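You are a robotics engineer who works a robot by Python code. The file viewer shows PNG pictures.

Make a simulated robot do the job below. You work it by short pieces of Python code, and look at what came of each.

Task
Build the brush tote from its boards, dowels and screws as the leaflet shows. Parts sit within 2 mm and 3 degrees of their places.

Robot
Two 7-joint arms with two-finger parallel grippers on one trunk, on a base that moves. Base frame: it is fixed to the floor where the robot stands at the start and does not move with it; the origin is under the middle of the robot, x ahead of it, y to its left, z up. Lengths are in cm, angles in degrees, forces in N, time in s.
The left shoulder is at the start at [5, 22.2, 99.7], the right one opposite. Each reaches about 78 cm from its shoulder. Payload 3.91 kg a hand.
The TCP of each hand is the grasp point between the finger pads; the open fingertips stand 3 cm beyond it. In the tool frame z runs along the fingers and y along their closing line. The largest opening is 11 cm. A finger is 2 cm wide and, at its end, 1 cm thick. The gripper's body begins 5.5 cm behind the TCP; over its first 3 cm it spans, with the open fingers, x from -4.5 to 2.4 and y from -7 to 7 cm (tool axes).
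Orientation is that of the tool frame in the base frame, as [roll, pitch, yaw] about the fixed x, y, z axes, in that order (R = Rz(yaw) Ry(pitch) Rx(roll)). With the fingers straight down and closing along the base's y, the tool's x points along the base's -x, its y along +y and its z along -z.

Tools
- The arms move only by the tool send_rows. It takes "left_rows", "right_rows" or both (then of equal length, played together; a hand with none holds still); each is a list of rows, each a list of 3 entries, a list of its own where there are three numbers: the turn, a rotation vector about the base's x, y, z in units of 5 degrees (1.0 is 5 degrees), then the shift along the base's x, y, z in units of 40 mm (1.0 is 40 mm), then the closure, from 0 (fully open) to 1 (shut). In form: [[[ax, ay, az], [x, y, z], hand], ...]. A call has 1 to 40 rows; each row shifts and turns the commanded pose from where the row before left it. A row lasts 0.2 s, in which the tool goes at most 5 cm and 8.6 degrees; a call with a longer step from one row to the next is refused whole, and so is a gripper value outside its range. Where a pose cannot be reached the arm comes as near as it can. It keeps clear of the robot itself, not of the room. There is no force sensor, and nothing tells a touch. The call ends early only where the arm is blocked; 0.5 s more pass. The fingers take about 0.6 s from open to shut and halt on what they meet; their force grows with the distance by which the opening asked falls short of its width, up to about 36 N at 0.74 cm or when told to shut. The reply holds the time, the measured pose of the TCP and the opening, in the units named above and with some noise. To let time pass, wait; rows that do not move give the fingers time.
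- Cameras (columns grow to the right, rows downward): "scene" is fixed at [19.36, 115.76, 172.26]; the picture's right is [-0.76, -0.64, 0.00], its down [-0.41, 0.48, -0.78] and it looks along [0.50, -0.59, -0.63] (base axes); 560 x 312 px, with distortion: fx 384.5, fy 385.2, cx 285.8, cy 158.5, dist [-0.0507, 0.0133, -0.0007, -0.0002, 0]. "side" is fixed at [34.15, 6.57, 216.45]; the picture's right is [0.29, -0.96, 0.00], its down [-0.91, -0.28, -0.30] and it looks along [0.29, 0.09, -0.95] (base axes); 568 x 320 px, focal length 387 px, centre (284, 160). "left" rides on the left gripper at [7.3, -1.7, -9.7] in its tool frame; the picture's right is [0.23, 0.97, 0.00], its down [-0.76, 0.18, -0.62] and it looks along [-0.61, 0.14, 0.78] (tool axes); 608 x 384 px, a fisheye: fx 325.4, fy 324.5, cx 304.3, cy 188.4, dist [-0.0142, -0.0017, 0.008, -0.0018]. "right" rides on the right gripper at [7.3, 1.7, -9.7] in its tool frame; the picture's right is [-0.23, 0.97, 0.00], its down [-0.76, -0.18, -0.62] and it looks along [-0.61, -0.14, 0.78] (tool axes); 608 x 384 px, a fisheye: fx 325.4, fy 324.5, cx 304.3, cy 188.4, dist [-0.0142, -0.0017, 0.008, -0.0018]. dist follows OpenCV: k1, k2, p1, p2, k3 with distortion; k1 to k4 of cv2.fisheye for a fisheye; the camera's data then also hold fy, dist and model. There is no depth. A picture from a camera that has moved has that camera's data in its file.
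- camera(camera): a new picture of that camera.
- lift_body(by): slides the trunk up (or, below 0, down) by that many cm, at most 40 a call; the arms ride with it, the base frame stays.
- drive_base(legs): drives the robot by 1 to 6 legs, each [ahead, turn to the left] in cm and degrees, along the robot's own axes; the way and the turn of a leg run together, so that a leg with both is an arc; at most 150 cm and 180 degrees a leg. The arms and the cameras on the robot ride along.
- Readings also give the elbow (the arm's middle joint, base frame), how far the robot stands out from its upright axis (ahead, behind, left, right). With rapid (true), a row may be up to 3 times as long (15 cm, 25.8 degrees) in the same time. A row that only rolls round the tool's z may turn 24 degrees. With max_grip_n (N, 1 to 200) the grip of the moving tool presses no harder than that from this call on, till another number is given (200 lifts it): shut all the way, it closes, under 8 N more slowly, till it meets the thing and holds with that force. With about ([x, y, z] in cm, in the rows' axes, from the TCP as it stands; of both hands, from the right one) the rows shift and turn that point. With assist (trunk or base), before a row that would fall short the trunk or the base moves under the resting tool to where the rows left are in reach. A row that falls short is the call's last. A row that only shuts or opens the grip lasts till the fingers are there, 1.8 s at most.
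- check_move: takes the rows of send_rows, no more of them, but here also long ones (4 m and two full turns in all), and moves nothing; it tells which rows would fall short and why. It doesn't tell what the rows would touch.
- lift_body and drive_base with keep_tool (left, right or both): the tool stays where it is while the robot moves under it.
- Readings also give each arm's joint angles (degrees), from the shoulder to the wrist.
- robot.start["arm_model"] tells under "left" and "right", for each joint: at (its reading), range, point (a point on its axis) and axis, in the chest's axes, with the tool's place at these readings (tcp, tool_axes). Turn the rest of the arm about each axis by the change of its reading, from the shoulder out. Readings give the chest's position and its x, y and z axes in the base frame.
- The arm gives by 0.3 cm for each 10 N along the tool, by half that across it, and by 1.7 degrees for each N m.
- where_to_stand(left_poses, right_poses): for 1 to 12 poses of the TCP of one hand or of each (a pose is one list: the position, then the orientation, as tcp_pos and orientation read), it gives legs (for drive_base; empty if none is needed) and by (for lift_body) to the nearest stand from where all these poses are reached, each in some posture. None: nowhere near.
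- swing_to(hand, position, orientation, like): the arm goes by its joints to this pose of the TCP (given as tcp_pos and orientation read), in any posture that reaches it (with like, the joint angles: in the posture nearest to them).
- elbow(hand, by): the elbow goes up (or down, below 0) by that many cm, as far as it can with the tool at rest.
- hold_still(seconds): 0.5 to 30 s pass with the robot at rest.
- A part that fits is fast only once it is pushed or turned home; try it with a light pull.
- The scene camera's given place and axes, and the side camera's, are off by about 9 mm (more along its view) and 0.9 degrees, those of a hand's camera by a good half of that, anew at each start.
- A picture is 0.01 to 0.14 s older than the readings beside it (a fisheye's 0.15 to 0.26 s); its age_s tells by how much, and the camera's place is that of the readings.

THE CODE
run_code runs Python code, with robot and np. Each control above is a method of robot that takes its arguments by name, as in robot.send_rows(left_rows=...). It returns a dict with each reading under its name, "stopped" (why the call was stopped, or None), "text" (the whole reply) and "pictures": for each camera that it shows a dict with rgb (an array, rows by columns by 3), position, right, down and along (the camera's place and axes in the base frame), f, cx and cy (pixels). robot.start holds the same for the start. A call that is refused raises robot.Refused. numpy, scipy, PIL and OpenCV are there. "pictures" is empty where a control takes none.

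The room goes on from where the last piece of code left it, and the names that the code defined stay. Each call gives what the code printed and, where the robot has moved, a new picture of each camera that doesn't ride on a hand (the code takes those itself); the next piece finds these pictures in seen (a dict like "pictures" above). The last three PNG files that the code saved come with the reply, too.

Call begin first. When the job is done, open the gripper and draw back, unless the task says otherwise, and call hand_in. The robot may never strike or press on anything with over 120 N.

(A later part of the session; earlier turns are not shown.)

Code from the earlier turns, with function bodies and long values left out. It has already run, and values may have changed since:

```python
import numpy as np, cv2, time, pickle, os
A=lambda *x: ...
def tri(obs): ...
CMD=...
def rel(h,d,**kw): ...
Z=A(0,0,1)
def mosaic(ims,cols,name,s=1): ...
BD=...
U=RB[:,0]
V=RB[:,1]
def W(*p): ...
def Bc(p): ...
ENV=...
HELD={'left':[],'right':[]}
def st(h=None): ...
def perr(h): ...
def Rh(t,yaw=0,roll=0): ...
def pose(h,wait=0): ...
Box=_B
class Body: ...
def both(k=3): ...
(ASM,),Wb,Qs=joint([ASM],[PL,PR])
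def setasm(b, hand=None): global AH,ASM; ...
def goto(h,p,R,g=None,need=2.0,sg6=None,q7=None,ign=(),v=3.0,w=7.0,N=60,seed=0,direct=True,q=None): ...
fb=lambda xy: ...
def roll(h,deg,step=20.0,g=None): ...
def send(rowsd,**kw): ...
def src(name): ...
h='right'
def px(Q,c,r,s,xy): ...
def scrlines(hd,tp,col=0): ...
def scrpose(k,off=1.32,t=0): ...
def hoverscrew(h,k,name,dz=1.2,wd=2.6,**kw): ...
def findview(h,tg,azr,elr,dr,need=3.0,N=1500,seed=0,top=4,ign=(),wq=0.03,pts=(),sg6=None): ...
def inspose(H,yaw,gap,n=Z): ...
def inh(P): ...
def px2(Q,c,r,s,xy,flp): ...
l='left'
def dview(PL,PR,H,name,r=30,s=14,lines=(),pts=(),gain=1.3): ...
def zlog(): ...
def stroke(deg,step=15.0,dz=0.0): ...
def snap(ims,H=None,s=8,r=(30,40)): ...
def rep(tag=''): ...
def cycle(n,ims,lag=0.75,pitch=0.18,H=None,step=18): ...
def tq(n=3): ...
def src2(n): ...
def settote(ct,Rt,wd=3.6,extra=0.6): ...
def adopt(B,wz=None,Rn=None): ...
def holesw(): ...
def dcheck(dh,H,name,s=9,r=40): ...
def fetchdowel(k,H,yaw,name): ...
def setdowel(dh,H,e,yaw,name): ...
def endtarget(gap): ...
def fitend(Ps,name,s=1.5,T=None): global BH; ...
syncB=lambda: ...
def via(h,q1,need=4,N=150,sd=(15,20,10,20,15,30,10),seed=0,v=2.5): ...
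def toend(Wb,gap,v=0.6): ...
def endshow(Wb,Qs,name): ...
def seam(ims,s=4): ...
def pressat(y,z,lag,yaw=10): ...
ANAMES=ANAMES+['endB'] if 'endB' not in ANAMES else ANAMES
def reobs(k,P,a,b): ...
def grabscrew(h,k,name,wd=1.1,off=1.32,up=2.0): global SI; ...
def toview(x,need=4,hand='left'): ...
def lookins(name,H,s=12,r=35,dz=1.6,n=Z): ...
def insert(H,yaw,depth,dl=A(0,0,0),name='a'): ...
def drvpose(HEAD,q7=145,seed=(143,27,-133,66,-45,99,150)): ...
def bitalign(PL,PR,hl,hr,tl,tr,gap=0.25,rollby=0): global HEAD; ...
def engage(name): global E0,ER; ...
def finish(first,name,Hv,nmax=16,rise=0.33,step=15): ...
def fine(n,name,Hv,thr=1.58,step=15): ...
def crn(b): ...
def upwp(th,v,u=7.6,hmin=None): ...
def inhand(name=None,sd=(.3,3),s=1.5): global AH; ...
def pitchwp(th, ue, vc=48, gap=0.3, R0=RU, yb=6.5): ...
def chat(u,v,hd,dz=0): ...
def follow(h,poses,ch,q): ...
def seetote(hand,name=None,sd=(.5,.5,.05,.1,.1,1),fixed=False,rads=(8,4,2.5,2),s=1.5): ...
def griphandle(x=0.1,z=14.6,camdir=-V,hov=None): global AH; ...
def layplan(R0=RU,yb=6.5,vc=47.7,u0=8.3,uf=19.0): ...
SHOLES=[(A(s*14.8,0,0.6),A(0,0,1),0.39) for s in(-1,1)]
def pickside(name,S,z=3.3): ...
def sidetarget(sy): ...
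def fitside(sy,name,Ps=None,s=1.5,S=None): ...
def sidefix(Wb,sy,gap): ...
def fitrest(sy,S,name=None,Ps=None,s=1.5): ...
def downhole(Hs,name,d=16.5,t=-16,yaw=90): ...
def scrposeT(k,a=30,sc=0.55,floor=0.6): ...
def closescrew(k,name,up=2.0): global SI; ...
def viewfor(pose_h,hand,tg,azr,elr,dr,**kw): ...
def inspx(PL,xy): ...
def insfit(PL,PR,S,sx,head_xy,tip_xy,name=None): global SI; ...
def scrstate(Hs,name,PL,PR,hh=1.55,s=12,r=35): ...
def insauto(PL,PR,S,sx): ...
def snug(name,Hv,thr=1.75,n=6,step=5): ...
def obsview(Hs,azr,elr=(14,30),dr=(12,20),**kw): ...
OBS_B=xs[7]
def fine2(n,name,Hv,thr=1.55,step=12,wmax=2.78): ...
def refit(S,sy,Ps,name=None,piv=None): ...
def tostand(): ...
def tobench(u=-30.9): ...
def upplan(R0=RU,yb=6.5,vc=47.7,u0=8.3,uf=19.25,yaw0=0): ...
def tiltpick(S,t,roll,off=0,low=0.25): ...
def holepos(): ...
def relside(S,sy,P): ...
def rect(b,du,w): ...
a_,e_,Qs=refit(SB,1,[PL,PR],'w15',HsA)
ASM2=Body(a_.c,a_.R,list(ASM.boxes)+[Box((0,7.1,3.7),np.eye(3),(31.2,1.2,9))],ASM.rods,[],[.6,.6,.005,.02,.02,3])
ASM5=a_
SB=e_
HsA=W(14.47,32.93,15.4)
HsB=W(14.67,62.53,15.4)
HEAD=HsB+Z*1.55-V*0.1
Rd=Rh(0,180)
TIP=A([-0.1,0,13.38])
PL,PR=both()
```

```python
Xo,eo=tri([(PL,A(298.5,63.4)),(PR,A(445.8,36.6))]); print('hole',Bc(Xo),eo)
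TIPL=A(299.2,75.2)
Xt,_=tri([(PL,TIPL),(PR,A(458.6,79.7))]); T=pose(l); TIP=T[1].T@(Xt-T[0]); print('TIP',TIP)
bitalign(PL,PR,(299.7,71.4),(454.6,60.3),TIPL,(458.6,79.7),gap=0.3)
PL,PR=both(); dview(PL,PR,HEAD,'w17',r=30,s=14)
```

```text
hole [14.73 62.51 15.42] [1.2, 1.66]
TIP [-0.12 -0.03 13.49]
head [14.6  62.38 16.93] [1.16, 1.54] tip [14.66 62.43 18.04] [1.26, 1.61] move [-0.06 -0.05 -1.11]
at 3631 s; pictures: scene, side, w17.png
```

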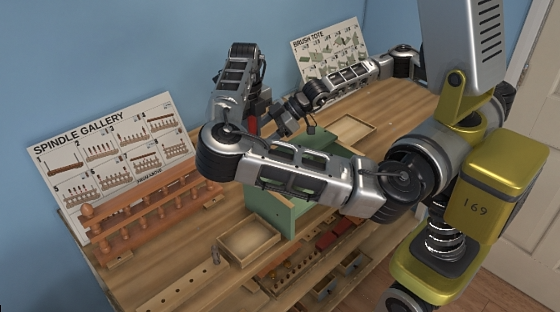

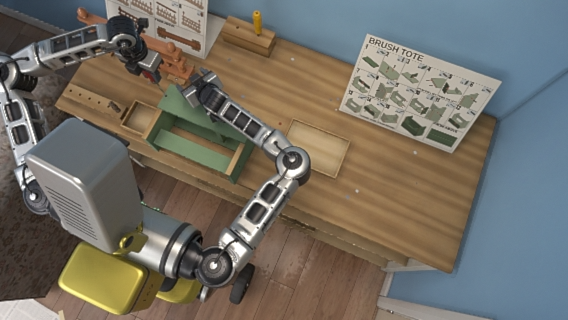

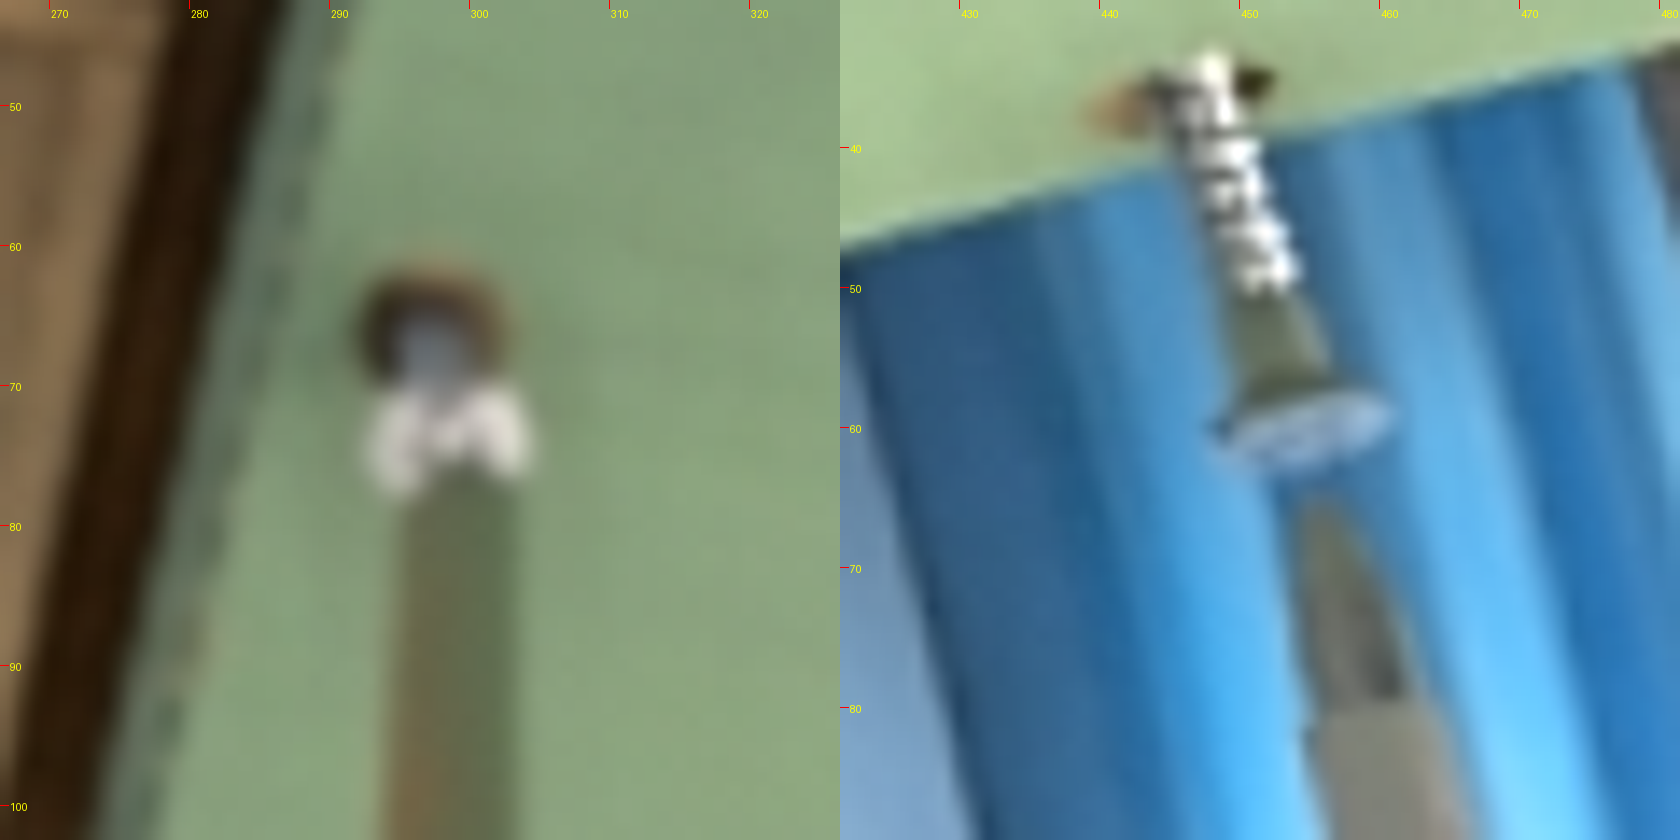

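```python
bitalign(PL,PR,(298.5,73.9),(454.6,60.3),TIPL,(455.6,64.6),gap=0.15)
robot.hold_still(seconds=0.5); 
E0=perr(l).copy(); ER=perr(h).copy()
PL,PR=both(); dview(PL,PR,HEAD,'w18',r=30,s=14)
```

```text
head [14.54 62.3  16.97] [0.69, 0.89] tip [14.54 62.25 17.23] [0.69, 0.88] move [-0.    0.05 -0.26]
at 3632 s; pictures: scene, side, w18.png
```

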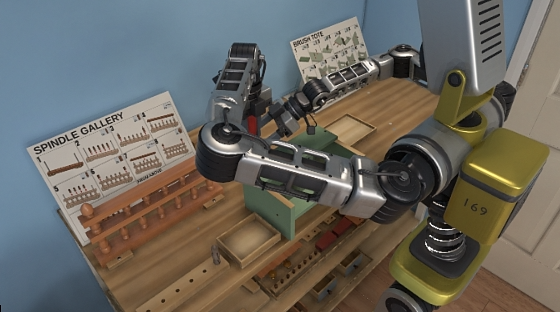

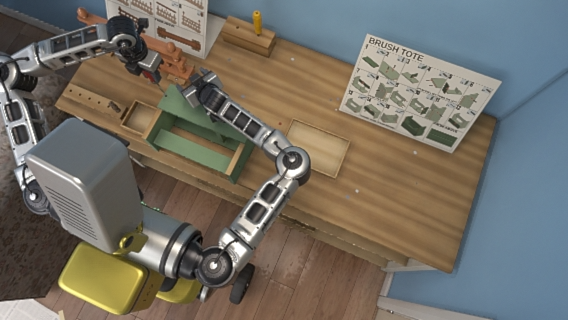

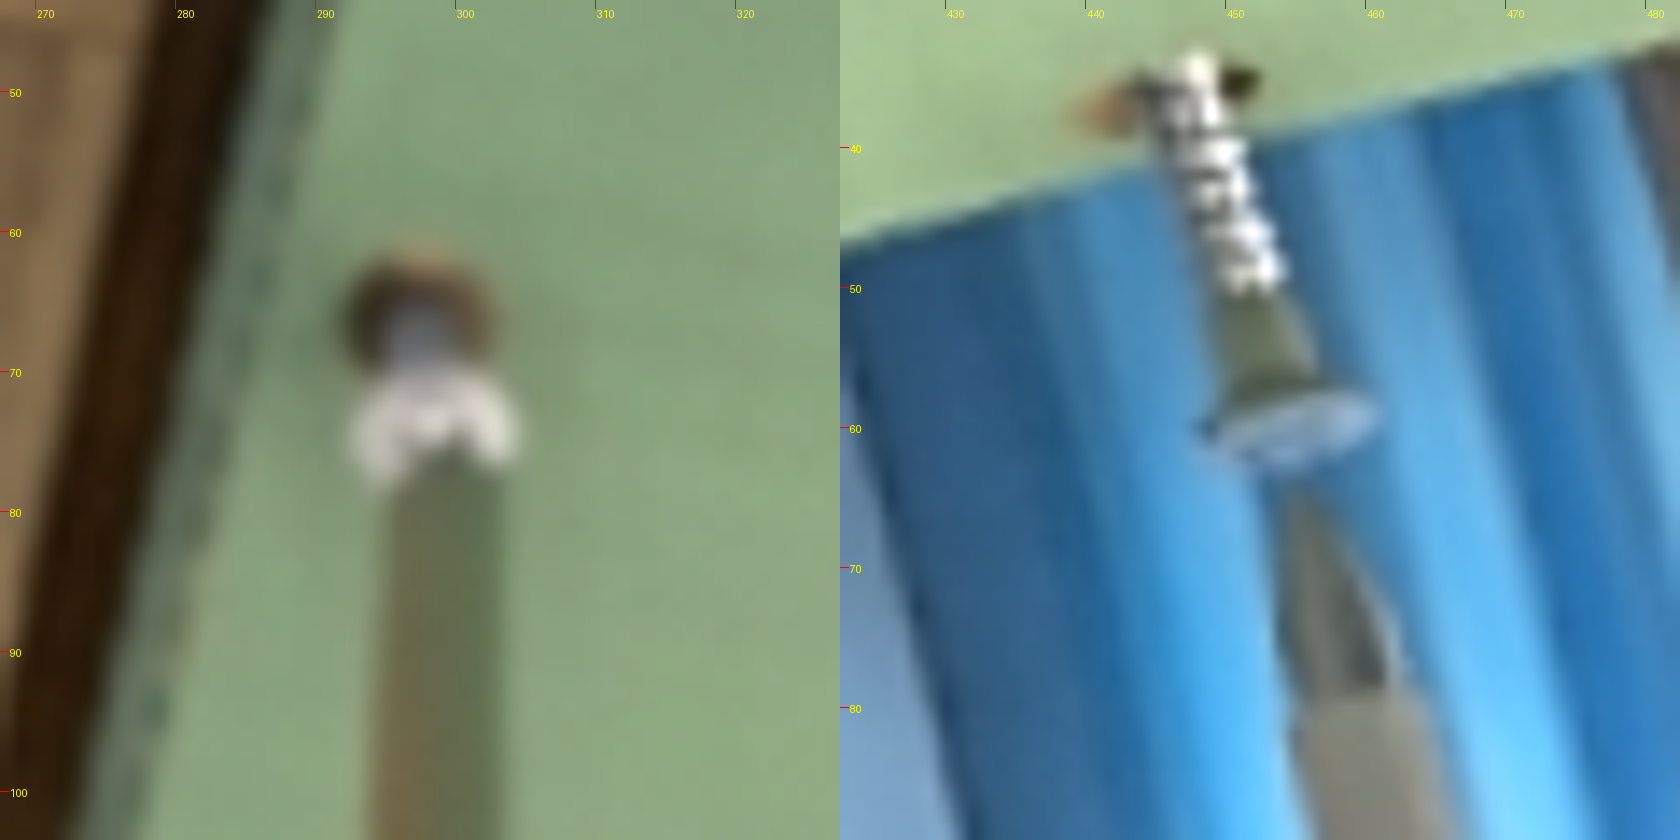

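```python
for i in range(6):
    rel(l,-Z*0.14,v=0.5); robot.hold_still(seconds=0.5); e,t=zlog(); print(e,t)
    if e[2]>0.28: break
PL,PR=both(); dview(PL,PR,HEAD,'w19',r=30,s=14); print(Bc(pose(l)[0]),Bc(CMD[l][0]))
```

```text
[ 0.12 -0.03 -0.2 ] [14.58 62.3  16.88]
[ 0.05  0.18 -0.13] [14.58 62.43 16.88]
[-0.02  0.05 -0.23] [14.52 62.33 16.71]
[ 0.04  0.02 -0.07] [14.56 62.32 16.7 ]
[0.01 0.01 0.06] [14.55 62.3  16.69]
[-0.01 -0.01  0.19] [14.56 62.4  16.68]
[14.64 62.56 30.17] [14.7  62.43 29.77]
at 3638 s; pictures: scene, side, w19.png
```

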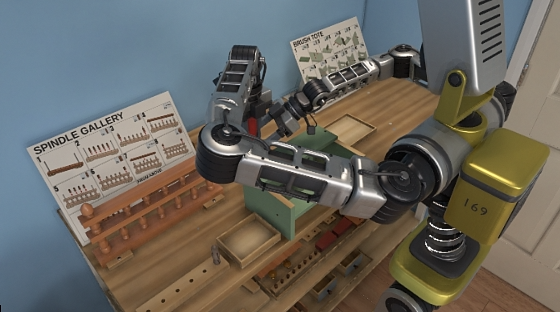

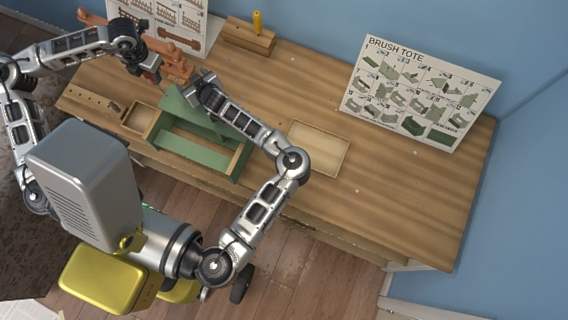

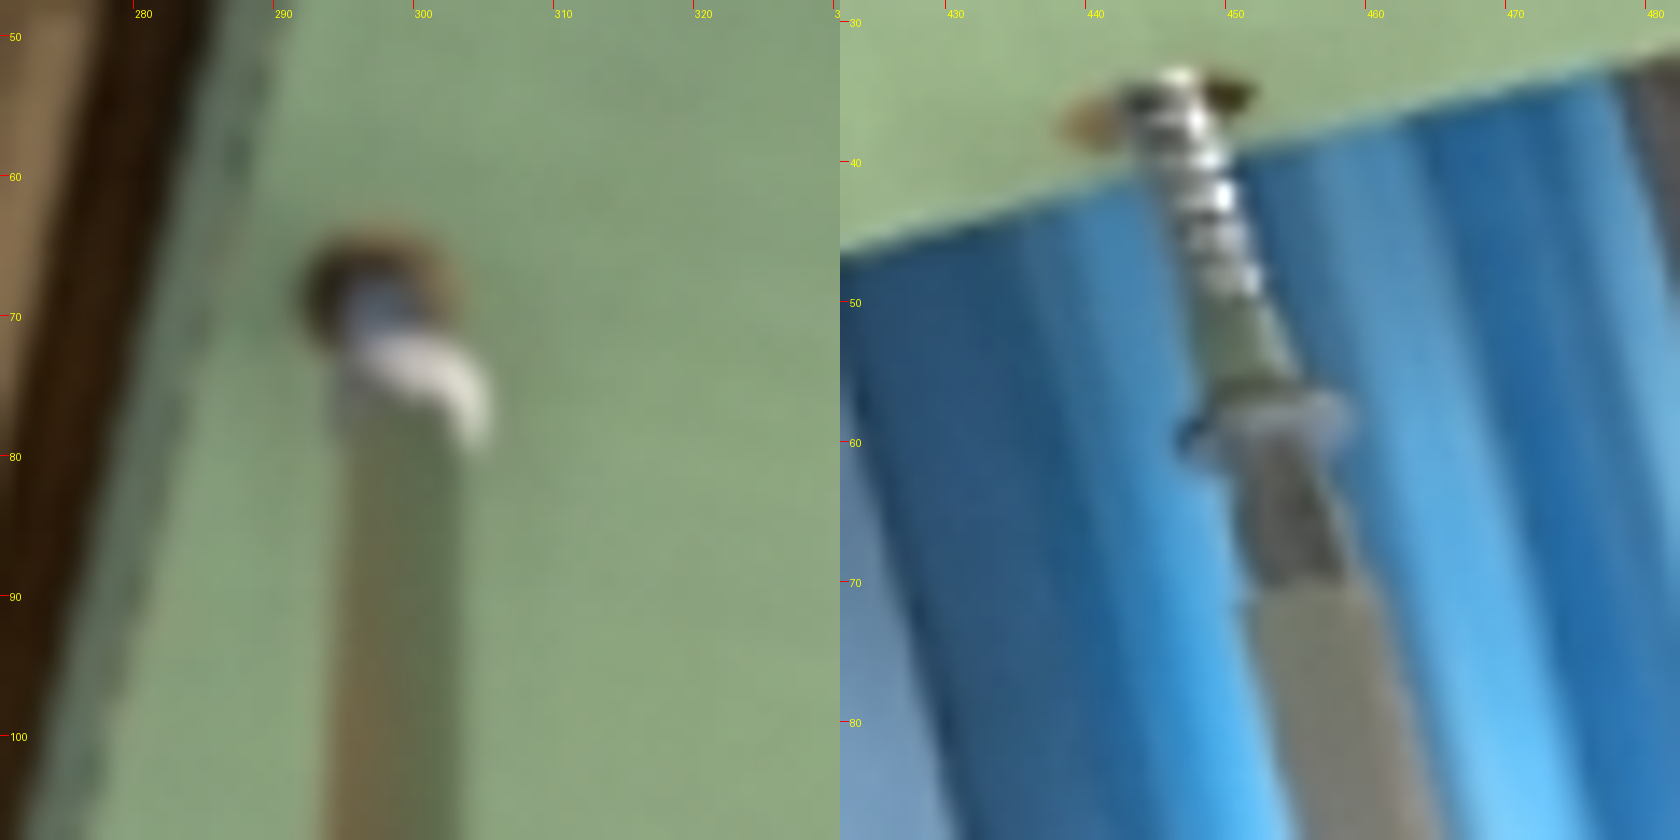

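```python
ims=[]
rel(l,V*0.10+U*0.03,v=0.5); snap(ims,HEAD-Z*0.5,s=8,r=30); rep('shifted')
for i in range(6):
    roll(l,16,step=8); e,t=zlog(); print(i,e,t)
    if i in(2,5): snap(ims,HEAD-Z*0.5,s=8,r=30)
rel(l,-Z*0.25,v=0.5); snap(ims,HEAD-Z*0.5,s=8,r=30); rep('pressed'); mosaic(ims,4,'w20')
PL,PR=both(); dview(PL,PR,HEAD-Z*0.5,'w21',r=30,s=14); print(Bc(pose(l)[0]),Bc(CMD[l][0]))
```

```text
shifted lag [0.03 0.07 0.2 ] tip [14.53 62.39 16.63] q7 51 ang err [ 0.67  0.12 -0.14] R [-0.04 -0.02  0.03] 2.67
0 [0.02 0.07 0.2 ] [14.53 62.42 16.67]
1 [0.18 0.02 0.22] [14.73 62.51 16.68]
2 [ 0.15 -0.    0.21] [14.72 62.56 16.69]
3 [0.15 0.05 0.2 ] [14.78 62.69 16.7 ]
4 [0.19 0.05 0.19] [14.8  62.54 16.65]
5 [0.18 0.05 0.18] [14.78 62.56 16.62]
pressed lag [0.05 0.02 0.44] tip [14.74 62.58 16.64] q7 -44 ang err [-0.03  0.1  -0.48] R [-0.04  0.07 -0.04] 2.67
[14.67 62.45 30.12] [14.73 62.53 29.52]
at 3647 s; pictures: scene, side, w20.png, w21.png
```

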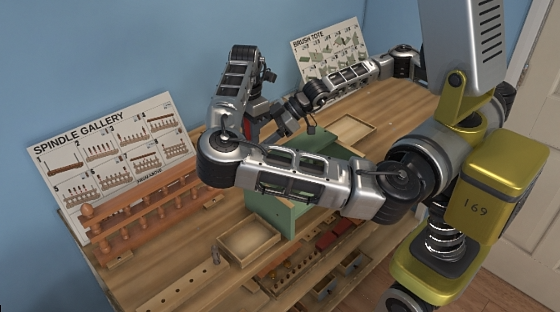

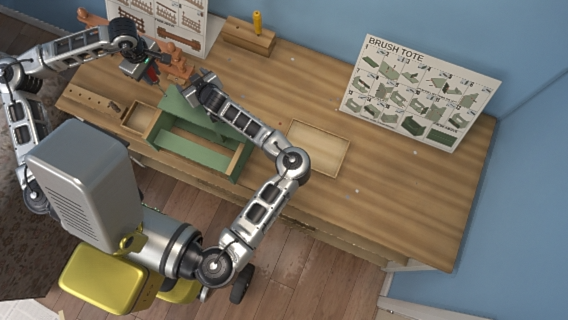

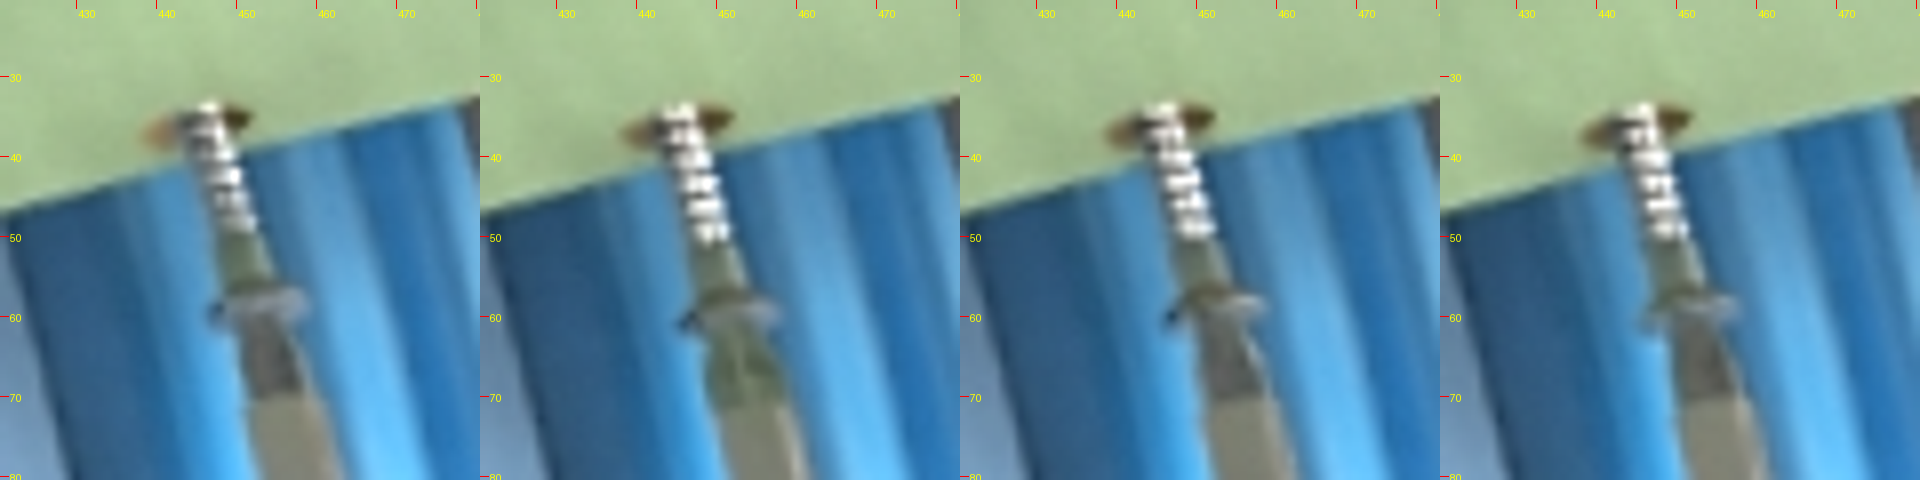

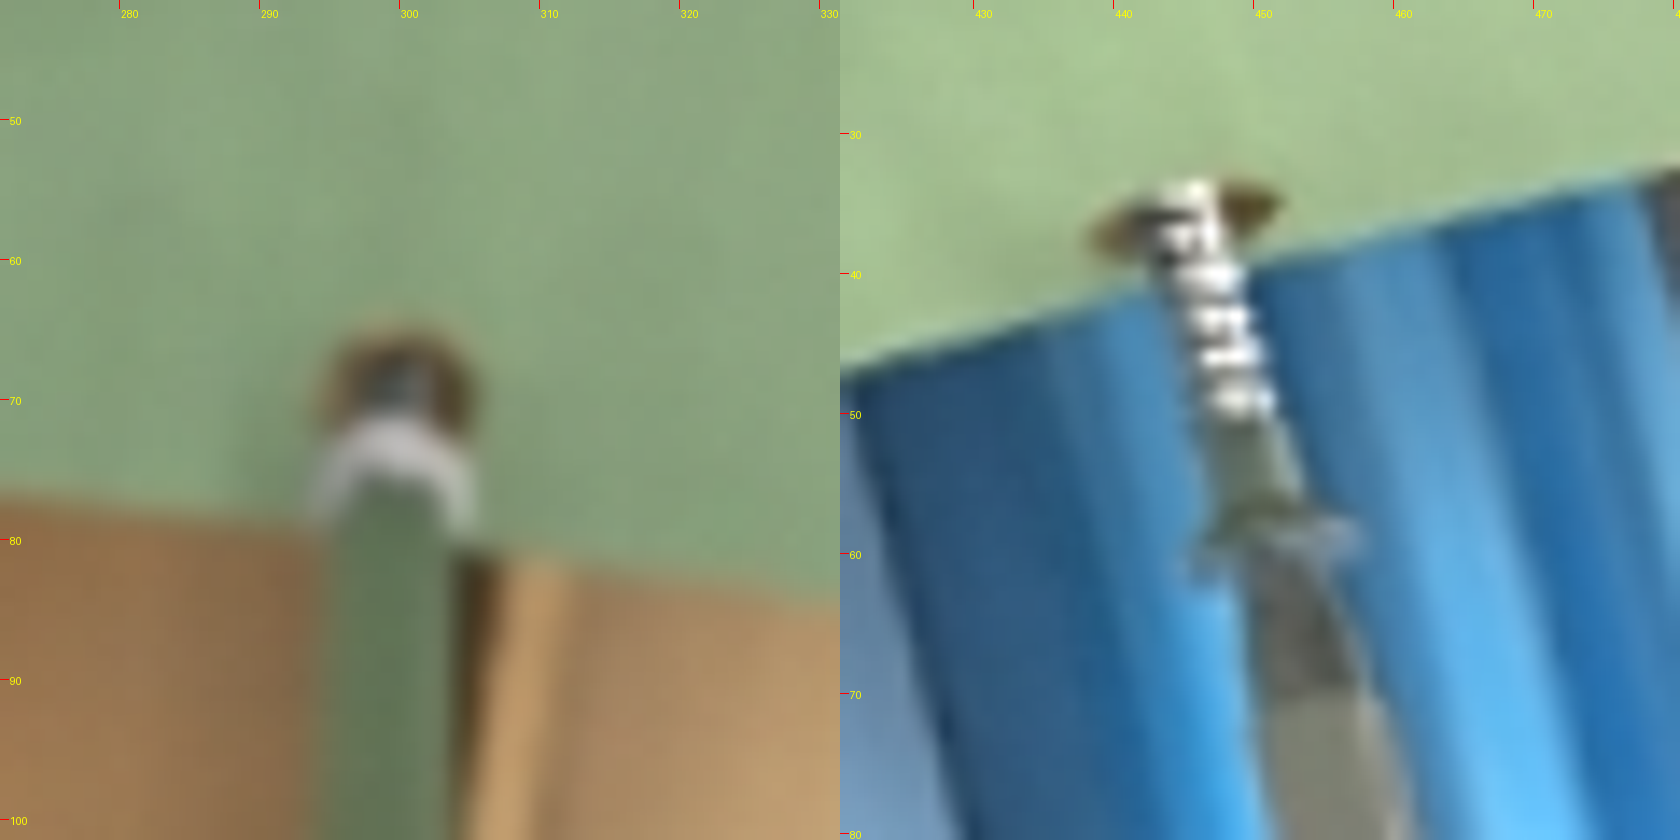

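```python
E0=E0-Z*0.15; TIP=A([0,0,13.5]); Hs=HsB
ims=[]; cycle(4,ims,lag=0.75,H=Hs+Z*0.9); mosaic(ims,4,'w22')
```

```text
0 +98 lag [-0.02 -0.01  0.75] tip [14.64 62.52 16.58] q7 -141 ang err [-0.22  0.44 -0.38] R [-0.06  0.05 -0.05] 2.67
1 +284 lag [-0.05 -0.01  0.6 ] tip [14.61 62.56 16.29] q7 -139 ang err [-0.4   0.41 -0.55] R [-0.05  0.04 -0.04] 2.67
2 +284 lag [-0.01 -0.01  0.83] tip [14.66 62.51 16.24] q7 -139 ang err [-0.25  0.54 -0.41] R [-0.09  0.05  0.02] 2.67
3 +284 lag [0.01 0.   0.76] tip [14.72 62.54 16.13] q7 -139 ang err [-0.25  0.3  -0.77] R [-0.04  0.03  0.01] 2.67
at 3676 s; pictures: scene, side, w22.png
```

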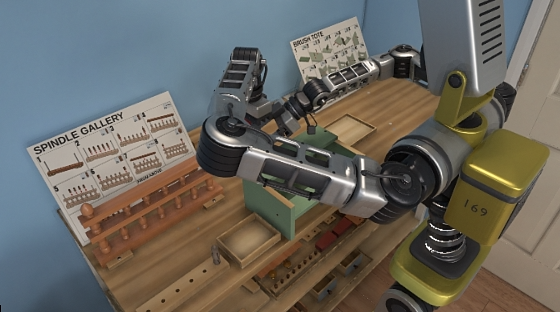

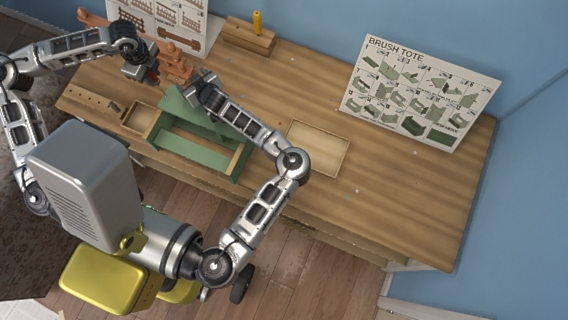

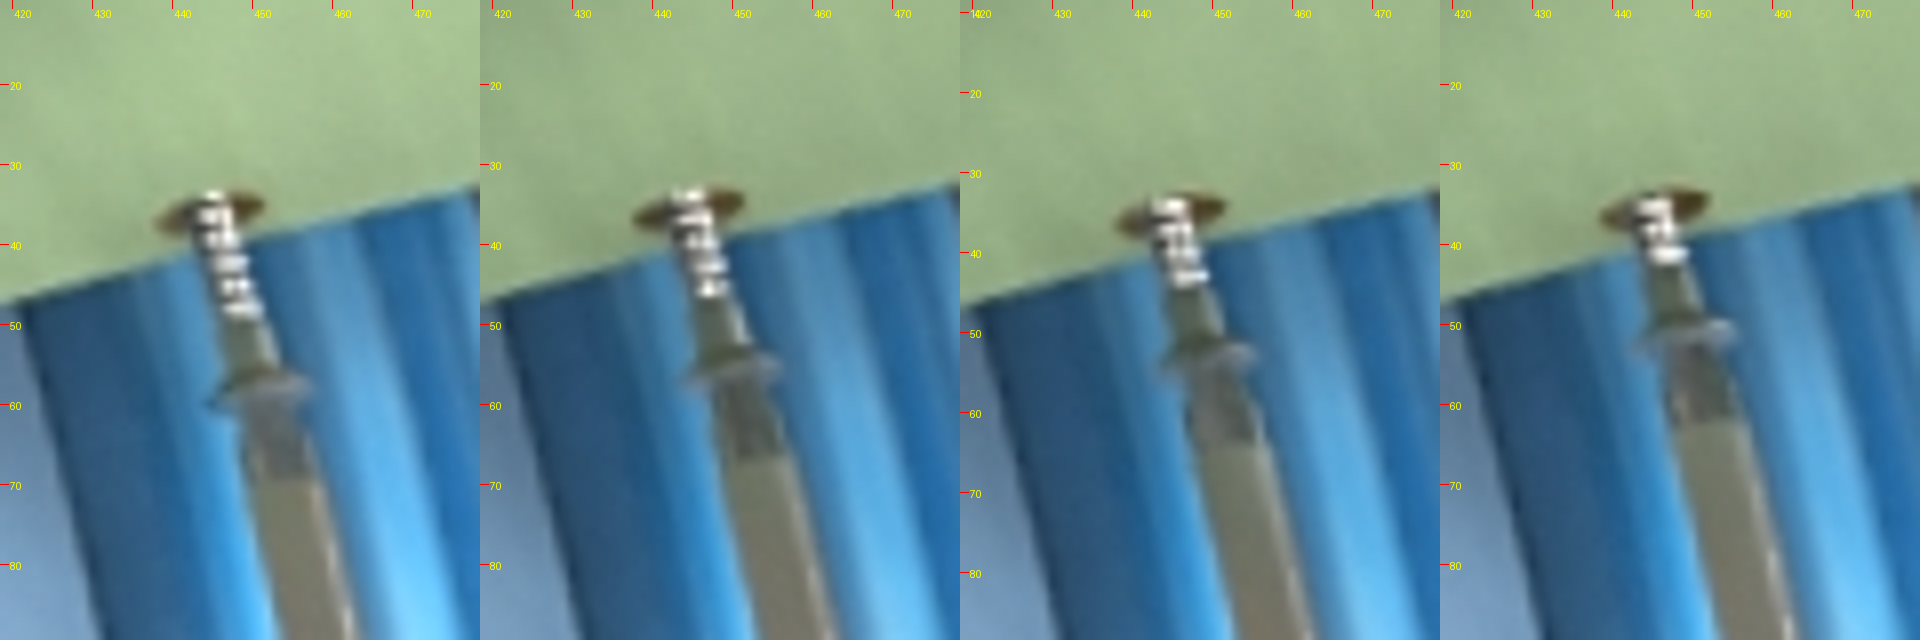

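```python
ims=[]; cycle(5,ims,lag=1.0,H=Hs+Z*0.6); mosaic(ims[-4:],4,'w23')
```

```text
0 +284 lag [-0.09  0.01  0.85] tip [14.62 62.54 15.97] q7 -139 ang err [-0.36  0.41 -0.74] R [-0.07  0.02  0.  ] 2.67
1 +284 lag [-0.01 -0.03  1.08] tip [14.71 62.51 15.85] q7 -139 ang err [-0.31  0.49 -0.79] R [-0.07 -0.13  0.22] 2.67
2 +284 lag [0.13 0.04 1.16] tip [14.71 62.56 15.73] q7 -139 ang err [-0.17  0.39 -0.73] R [-0.09 -0.15  0.18] 2.67
3 +284 lag [ 0.12 -0.03  1.21] tip [14.74 62.5  15.65] q7 -139 ang err [-0.21  0.42 -0.93] R [-0.09 -0.15  0.18] 2.66
4 +284 lag [-0.09 -0.1   1.1 ] tip [14.62 62.41 15.51] q7 -139 ang err [-0.1   0.47 -0.77] R [-0.1  -0.15  0.19] 2.66
at 3712 s; pictures: scene, side, w23.png
```

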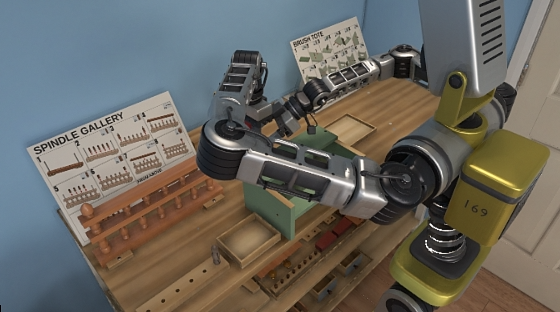

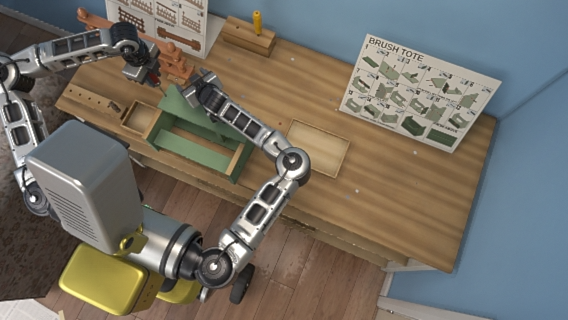

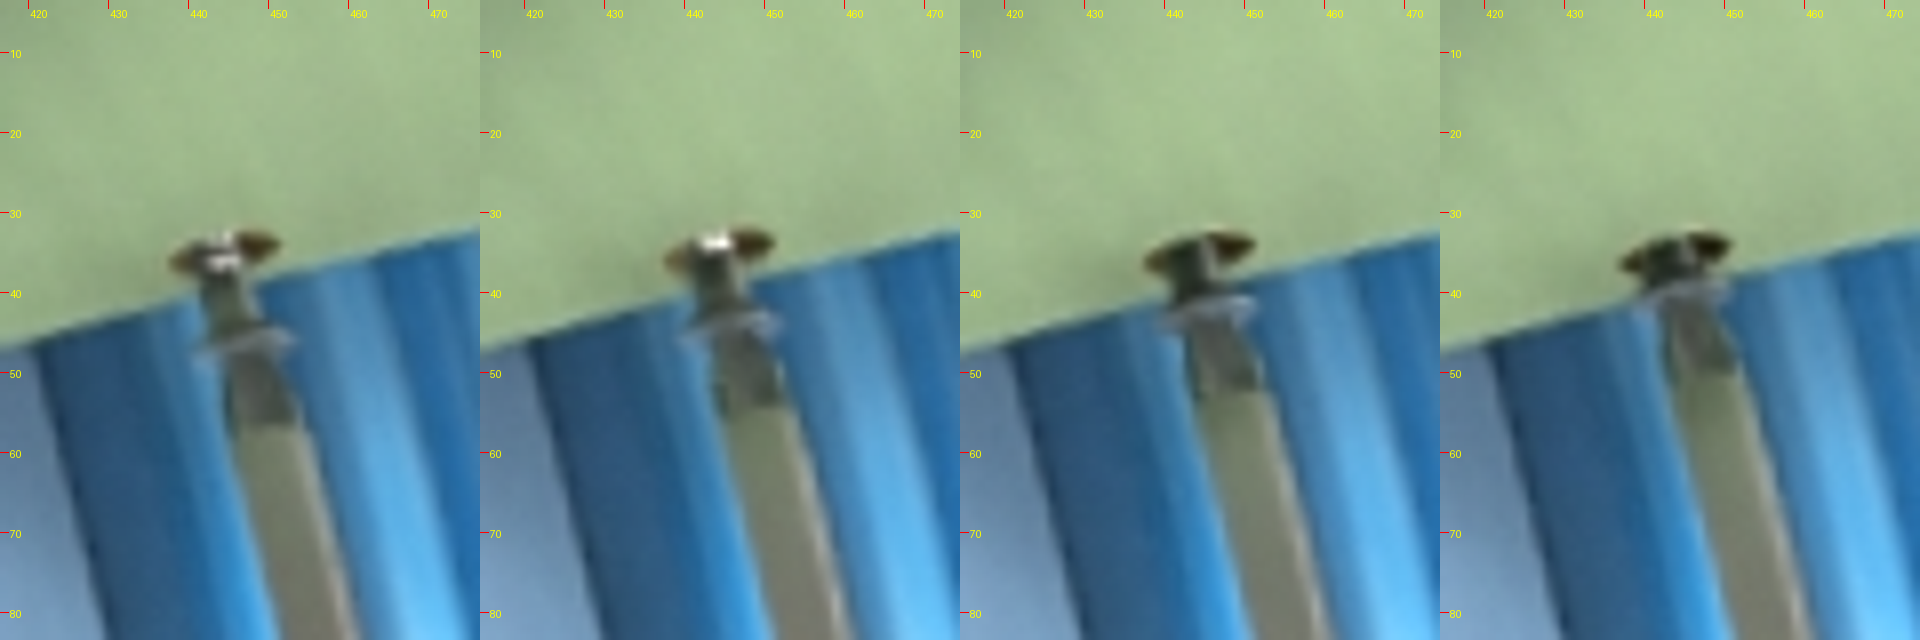

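```python
ims=[]; cycle(2,ims,lag=1.2,H=Hs+Z*0.3); mosaic(ims,2,'w24'); lg_=fine2(16,'w25',Hs+Z*0.2)
```

```text
0 +284 lag [-0.07  0.01  1.13] tip [14.68 62.47 15.28] q7 -139 ang err [-0.01  0.62 -1.07] R [-0.11 -0.16  0.23] 2.66
1 +285 lag [ 0.03 -0.03  1.12] tip [14.71 62.51 15.14] q7 -139 ang err [-0.18  0.58 -1.14] R [-0.17 -0.09  0.08] 2.69
[(0.13, 2.69), (1.55, 2.69)]
 lag [-0.02  0.01  1.14] tip [14.85 62.64 15.21] q7 120 ang err [-0.38  1.14 -1.36] R [-0.18 -0.06  0.1 ] 2.69
at 3729 s; pictures: scene, side, w24.png, w25.png
```

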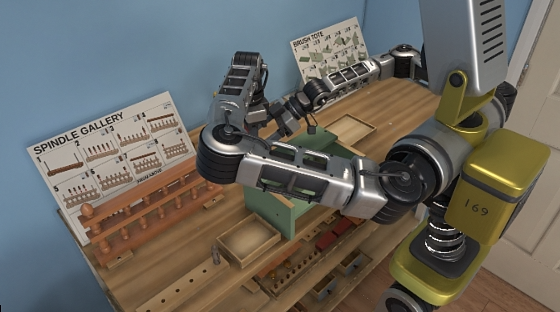

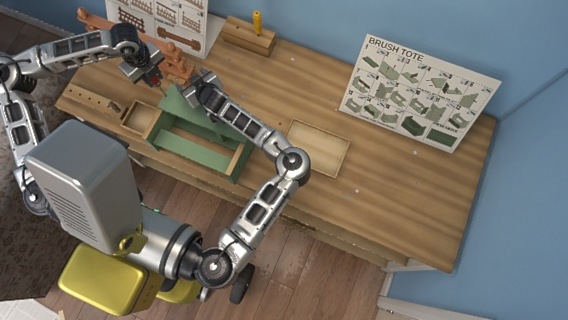

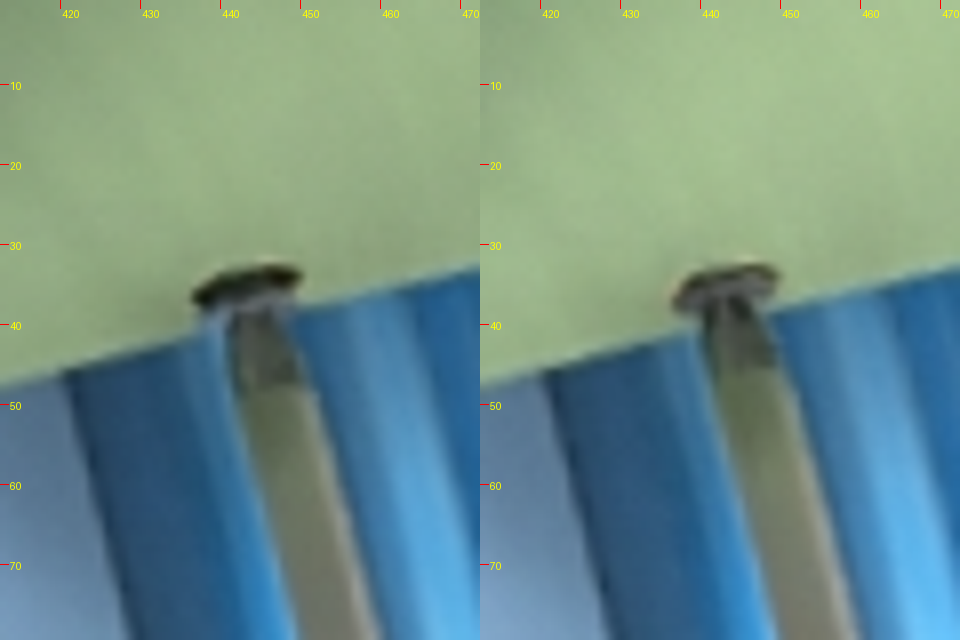

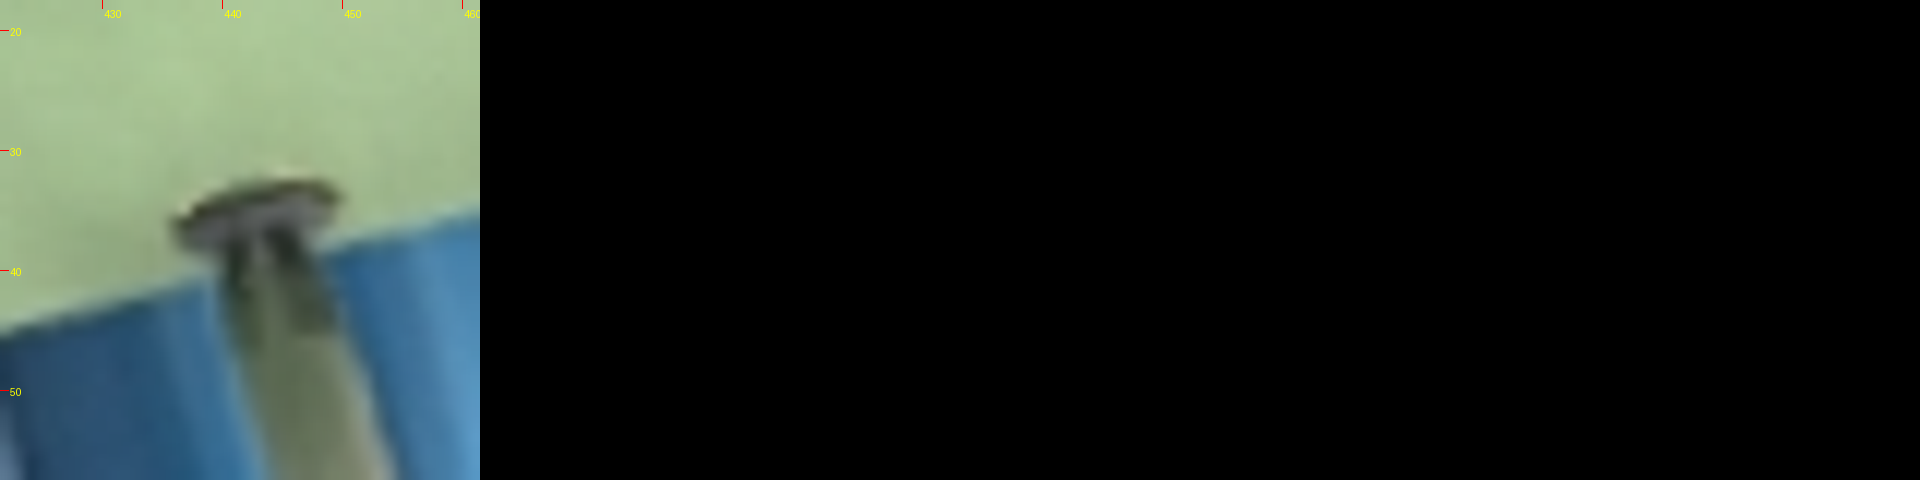

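```python
lg_=fine2(8,'w26',Hs+Z*0.2,thr=1.75)
```

```text
[(0.9, 2.69), (1.3, 2.69), (1.15, 2.69), (1.33, 2.69), (1.19, 2.69), (1.32, 2.69), (1.34, 2.69), (1.11, 2.69)]
 lag [0.03 0.07 1.19] tip [14.78 62.53 15.13] q7 24 ang err [ 0.19  0.79 -1.11] R [-0.16 -0.07  0.07] 2.69
at 3736 s; pictures: scene, side, w26.png
```

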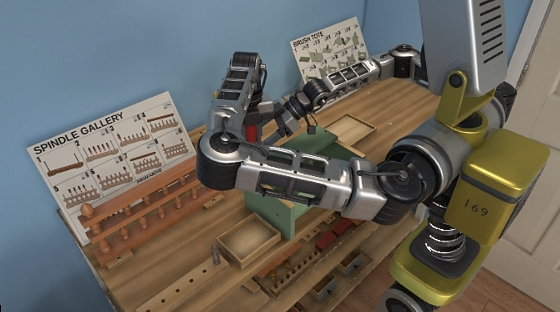

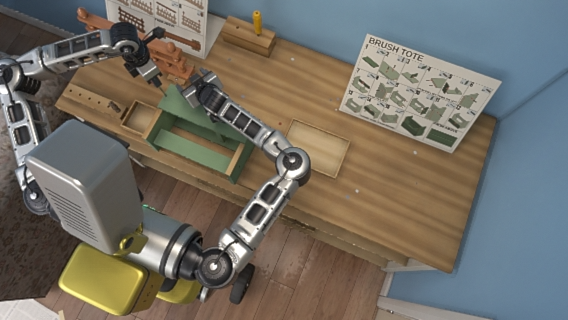

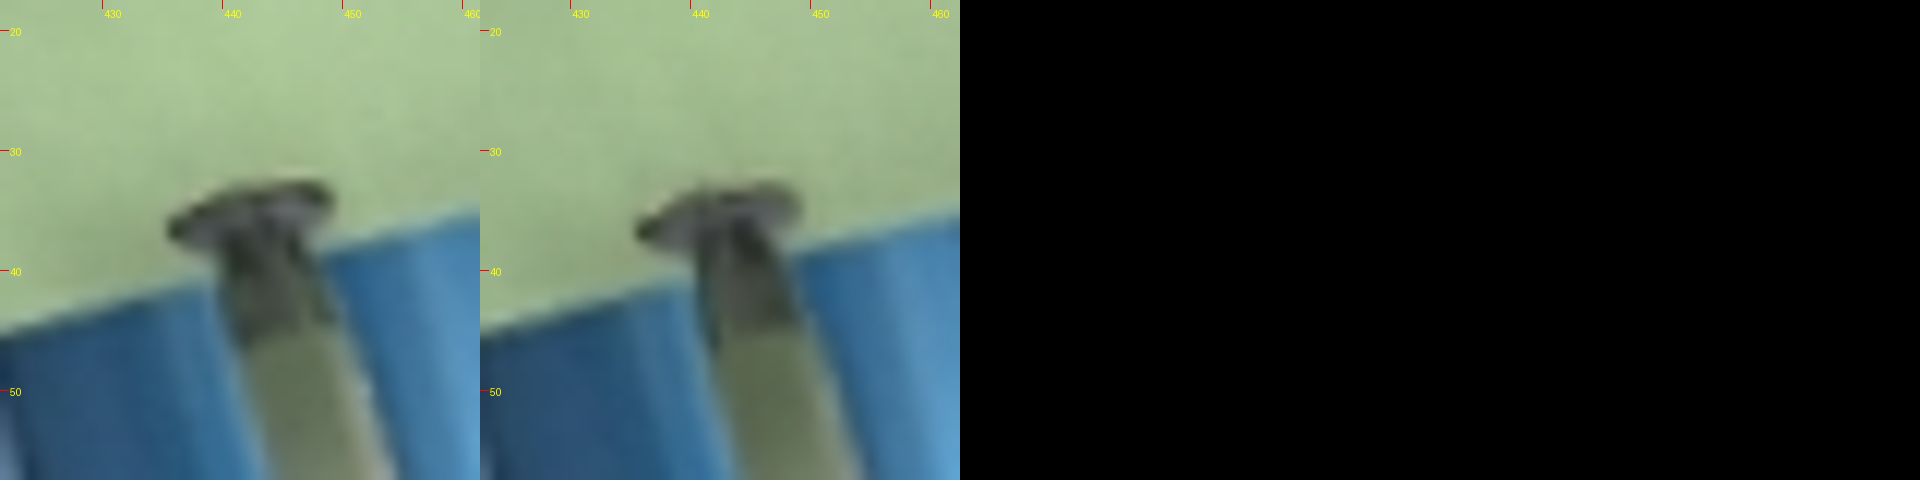

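```python
lg_=fine2(10,'w27',Hs+Z*0.2,thr=1.72)
```

```text
[(1.23, 2.69), (1.16, 2.69), (1.1, 2.69), (1.48, 2.69), (2.06, 2.69)]
 lag [ 0.01 -0.06  1.27] tip [14.76 62.36 15.12] q7 -35 ang err [ 0.25  0.53 -1.8 ] R [-0.16 -0.07  0.08] 2.69
at 3741 s; pictures: scene, side, w27.png
```

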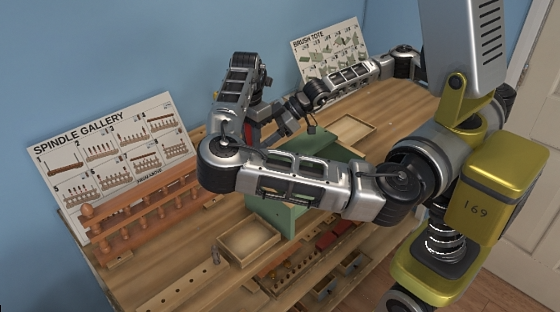

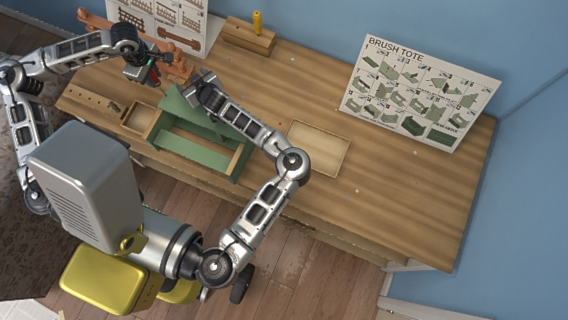

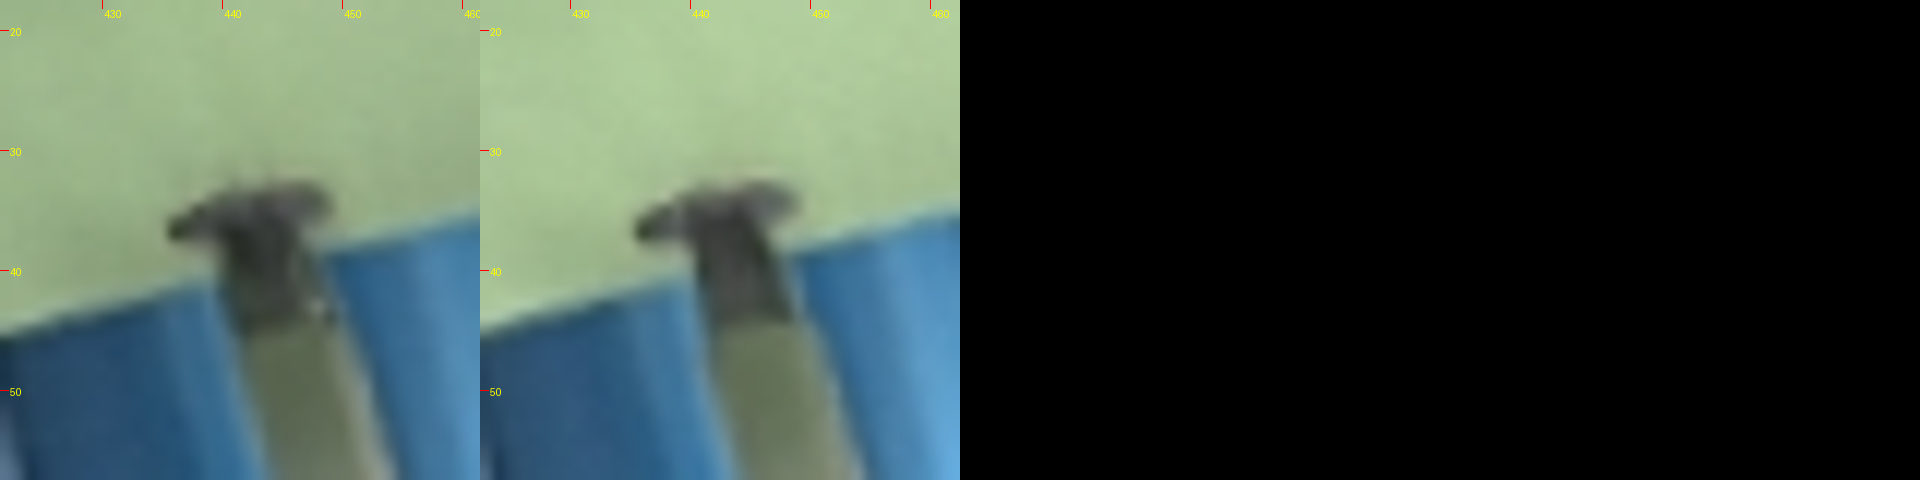

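```python
stroke(-30,10); rel(l,Z*1.3,v=0.5); rel(l,Z*3); ENV.pop('scrB',None)
PL,PR=both(); scrstate(HsB,'w28',PL,PR,hh=0.0)
ASM6=ASM; ASM=ASM5
try: a_,e_,Qs=refit(SB,1,[PL,PR],'w29',HsB)
finally: ASM=ASM6
```

```text
score 140 tote [18.22 47.57  7.7 ] turn -0.22 side in tote [-0.04  7.1   3.72] rel yaw -0.23
at 3744 s; pictures: scene, side, w28.png, w29.png
```

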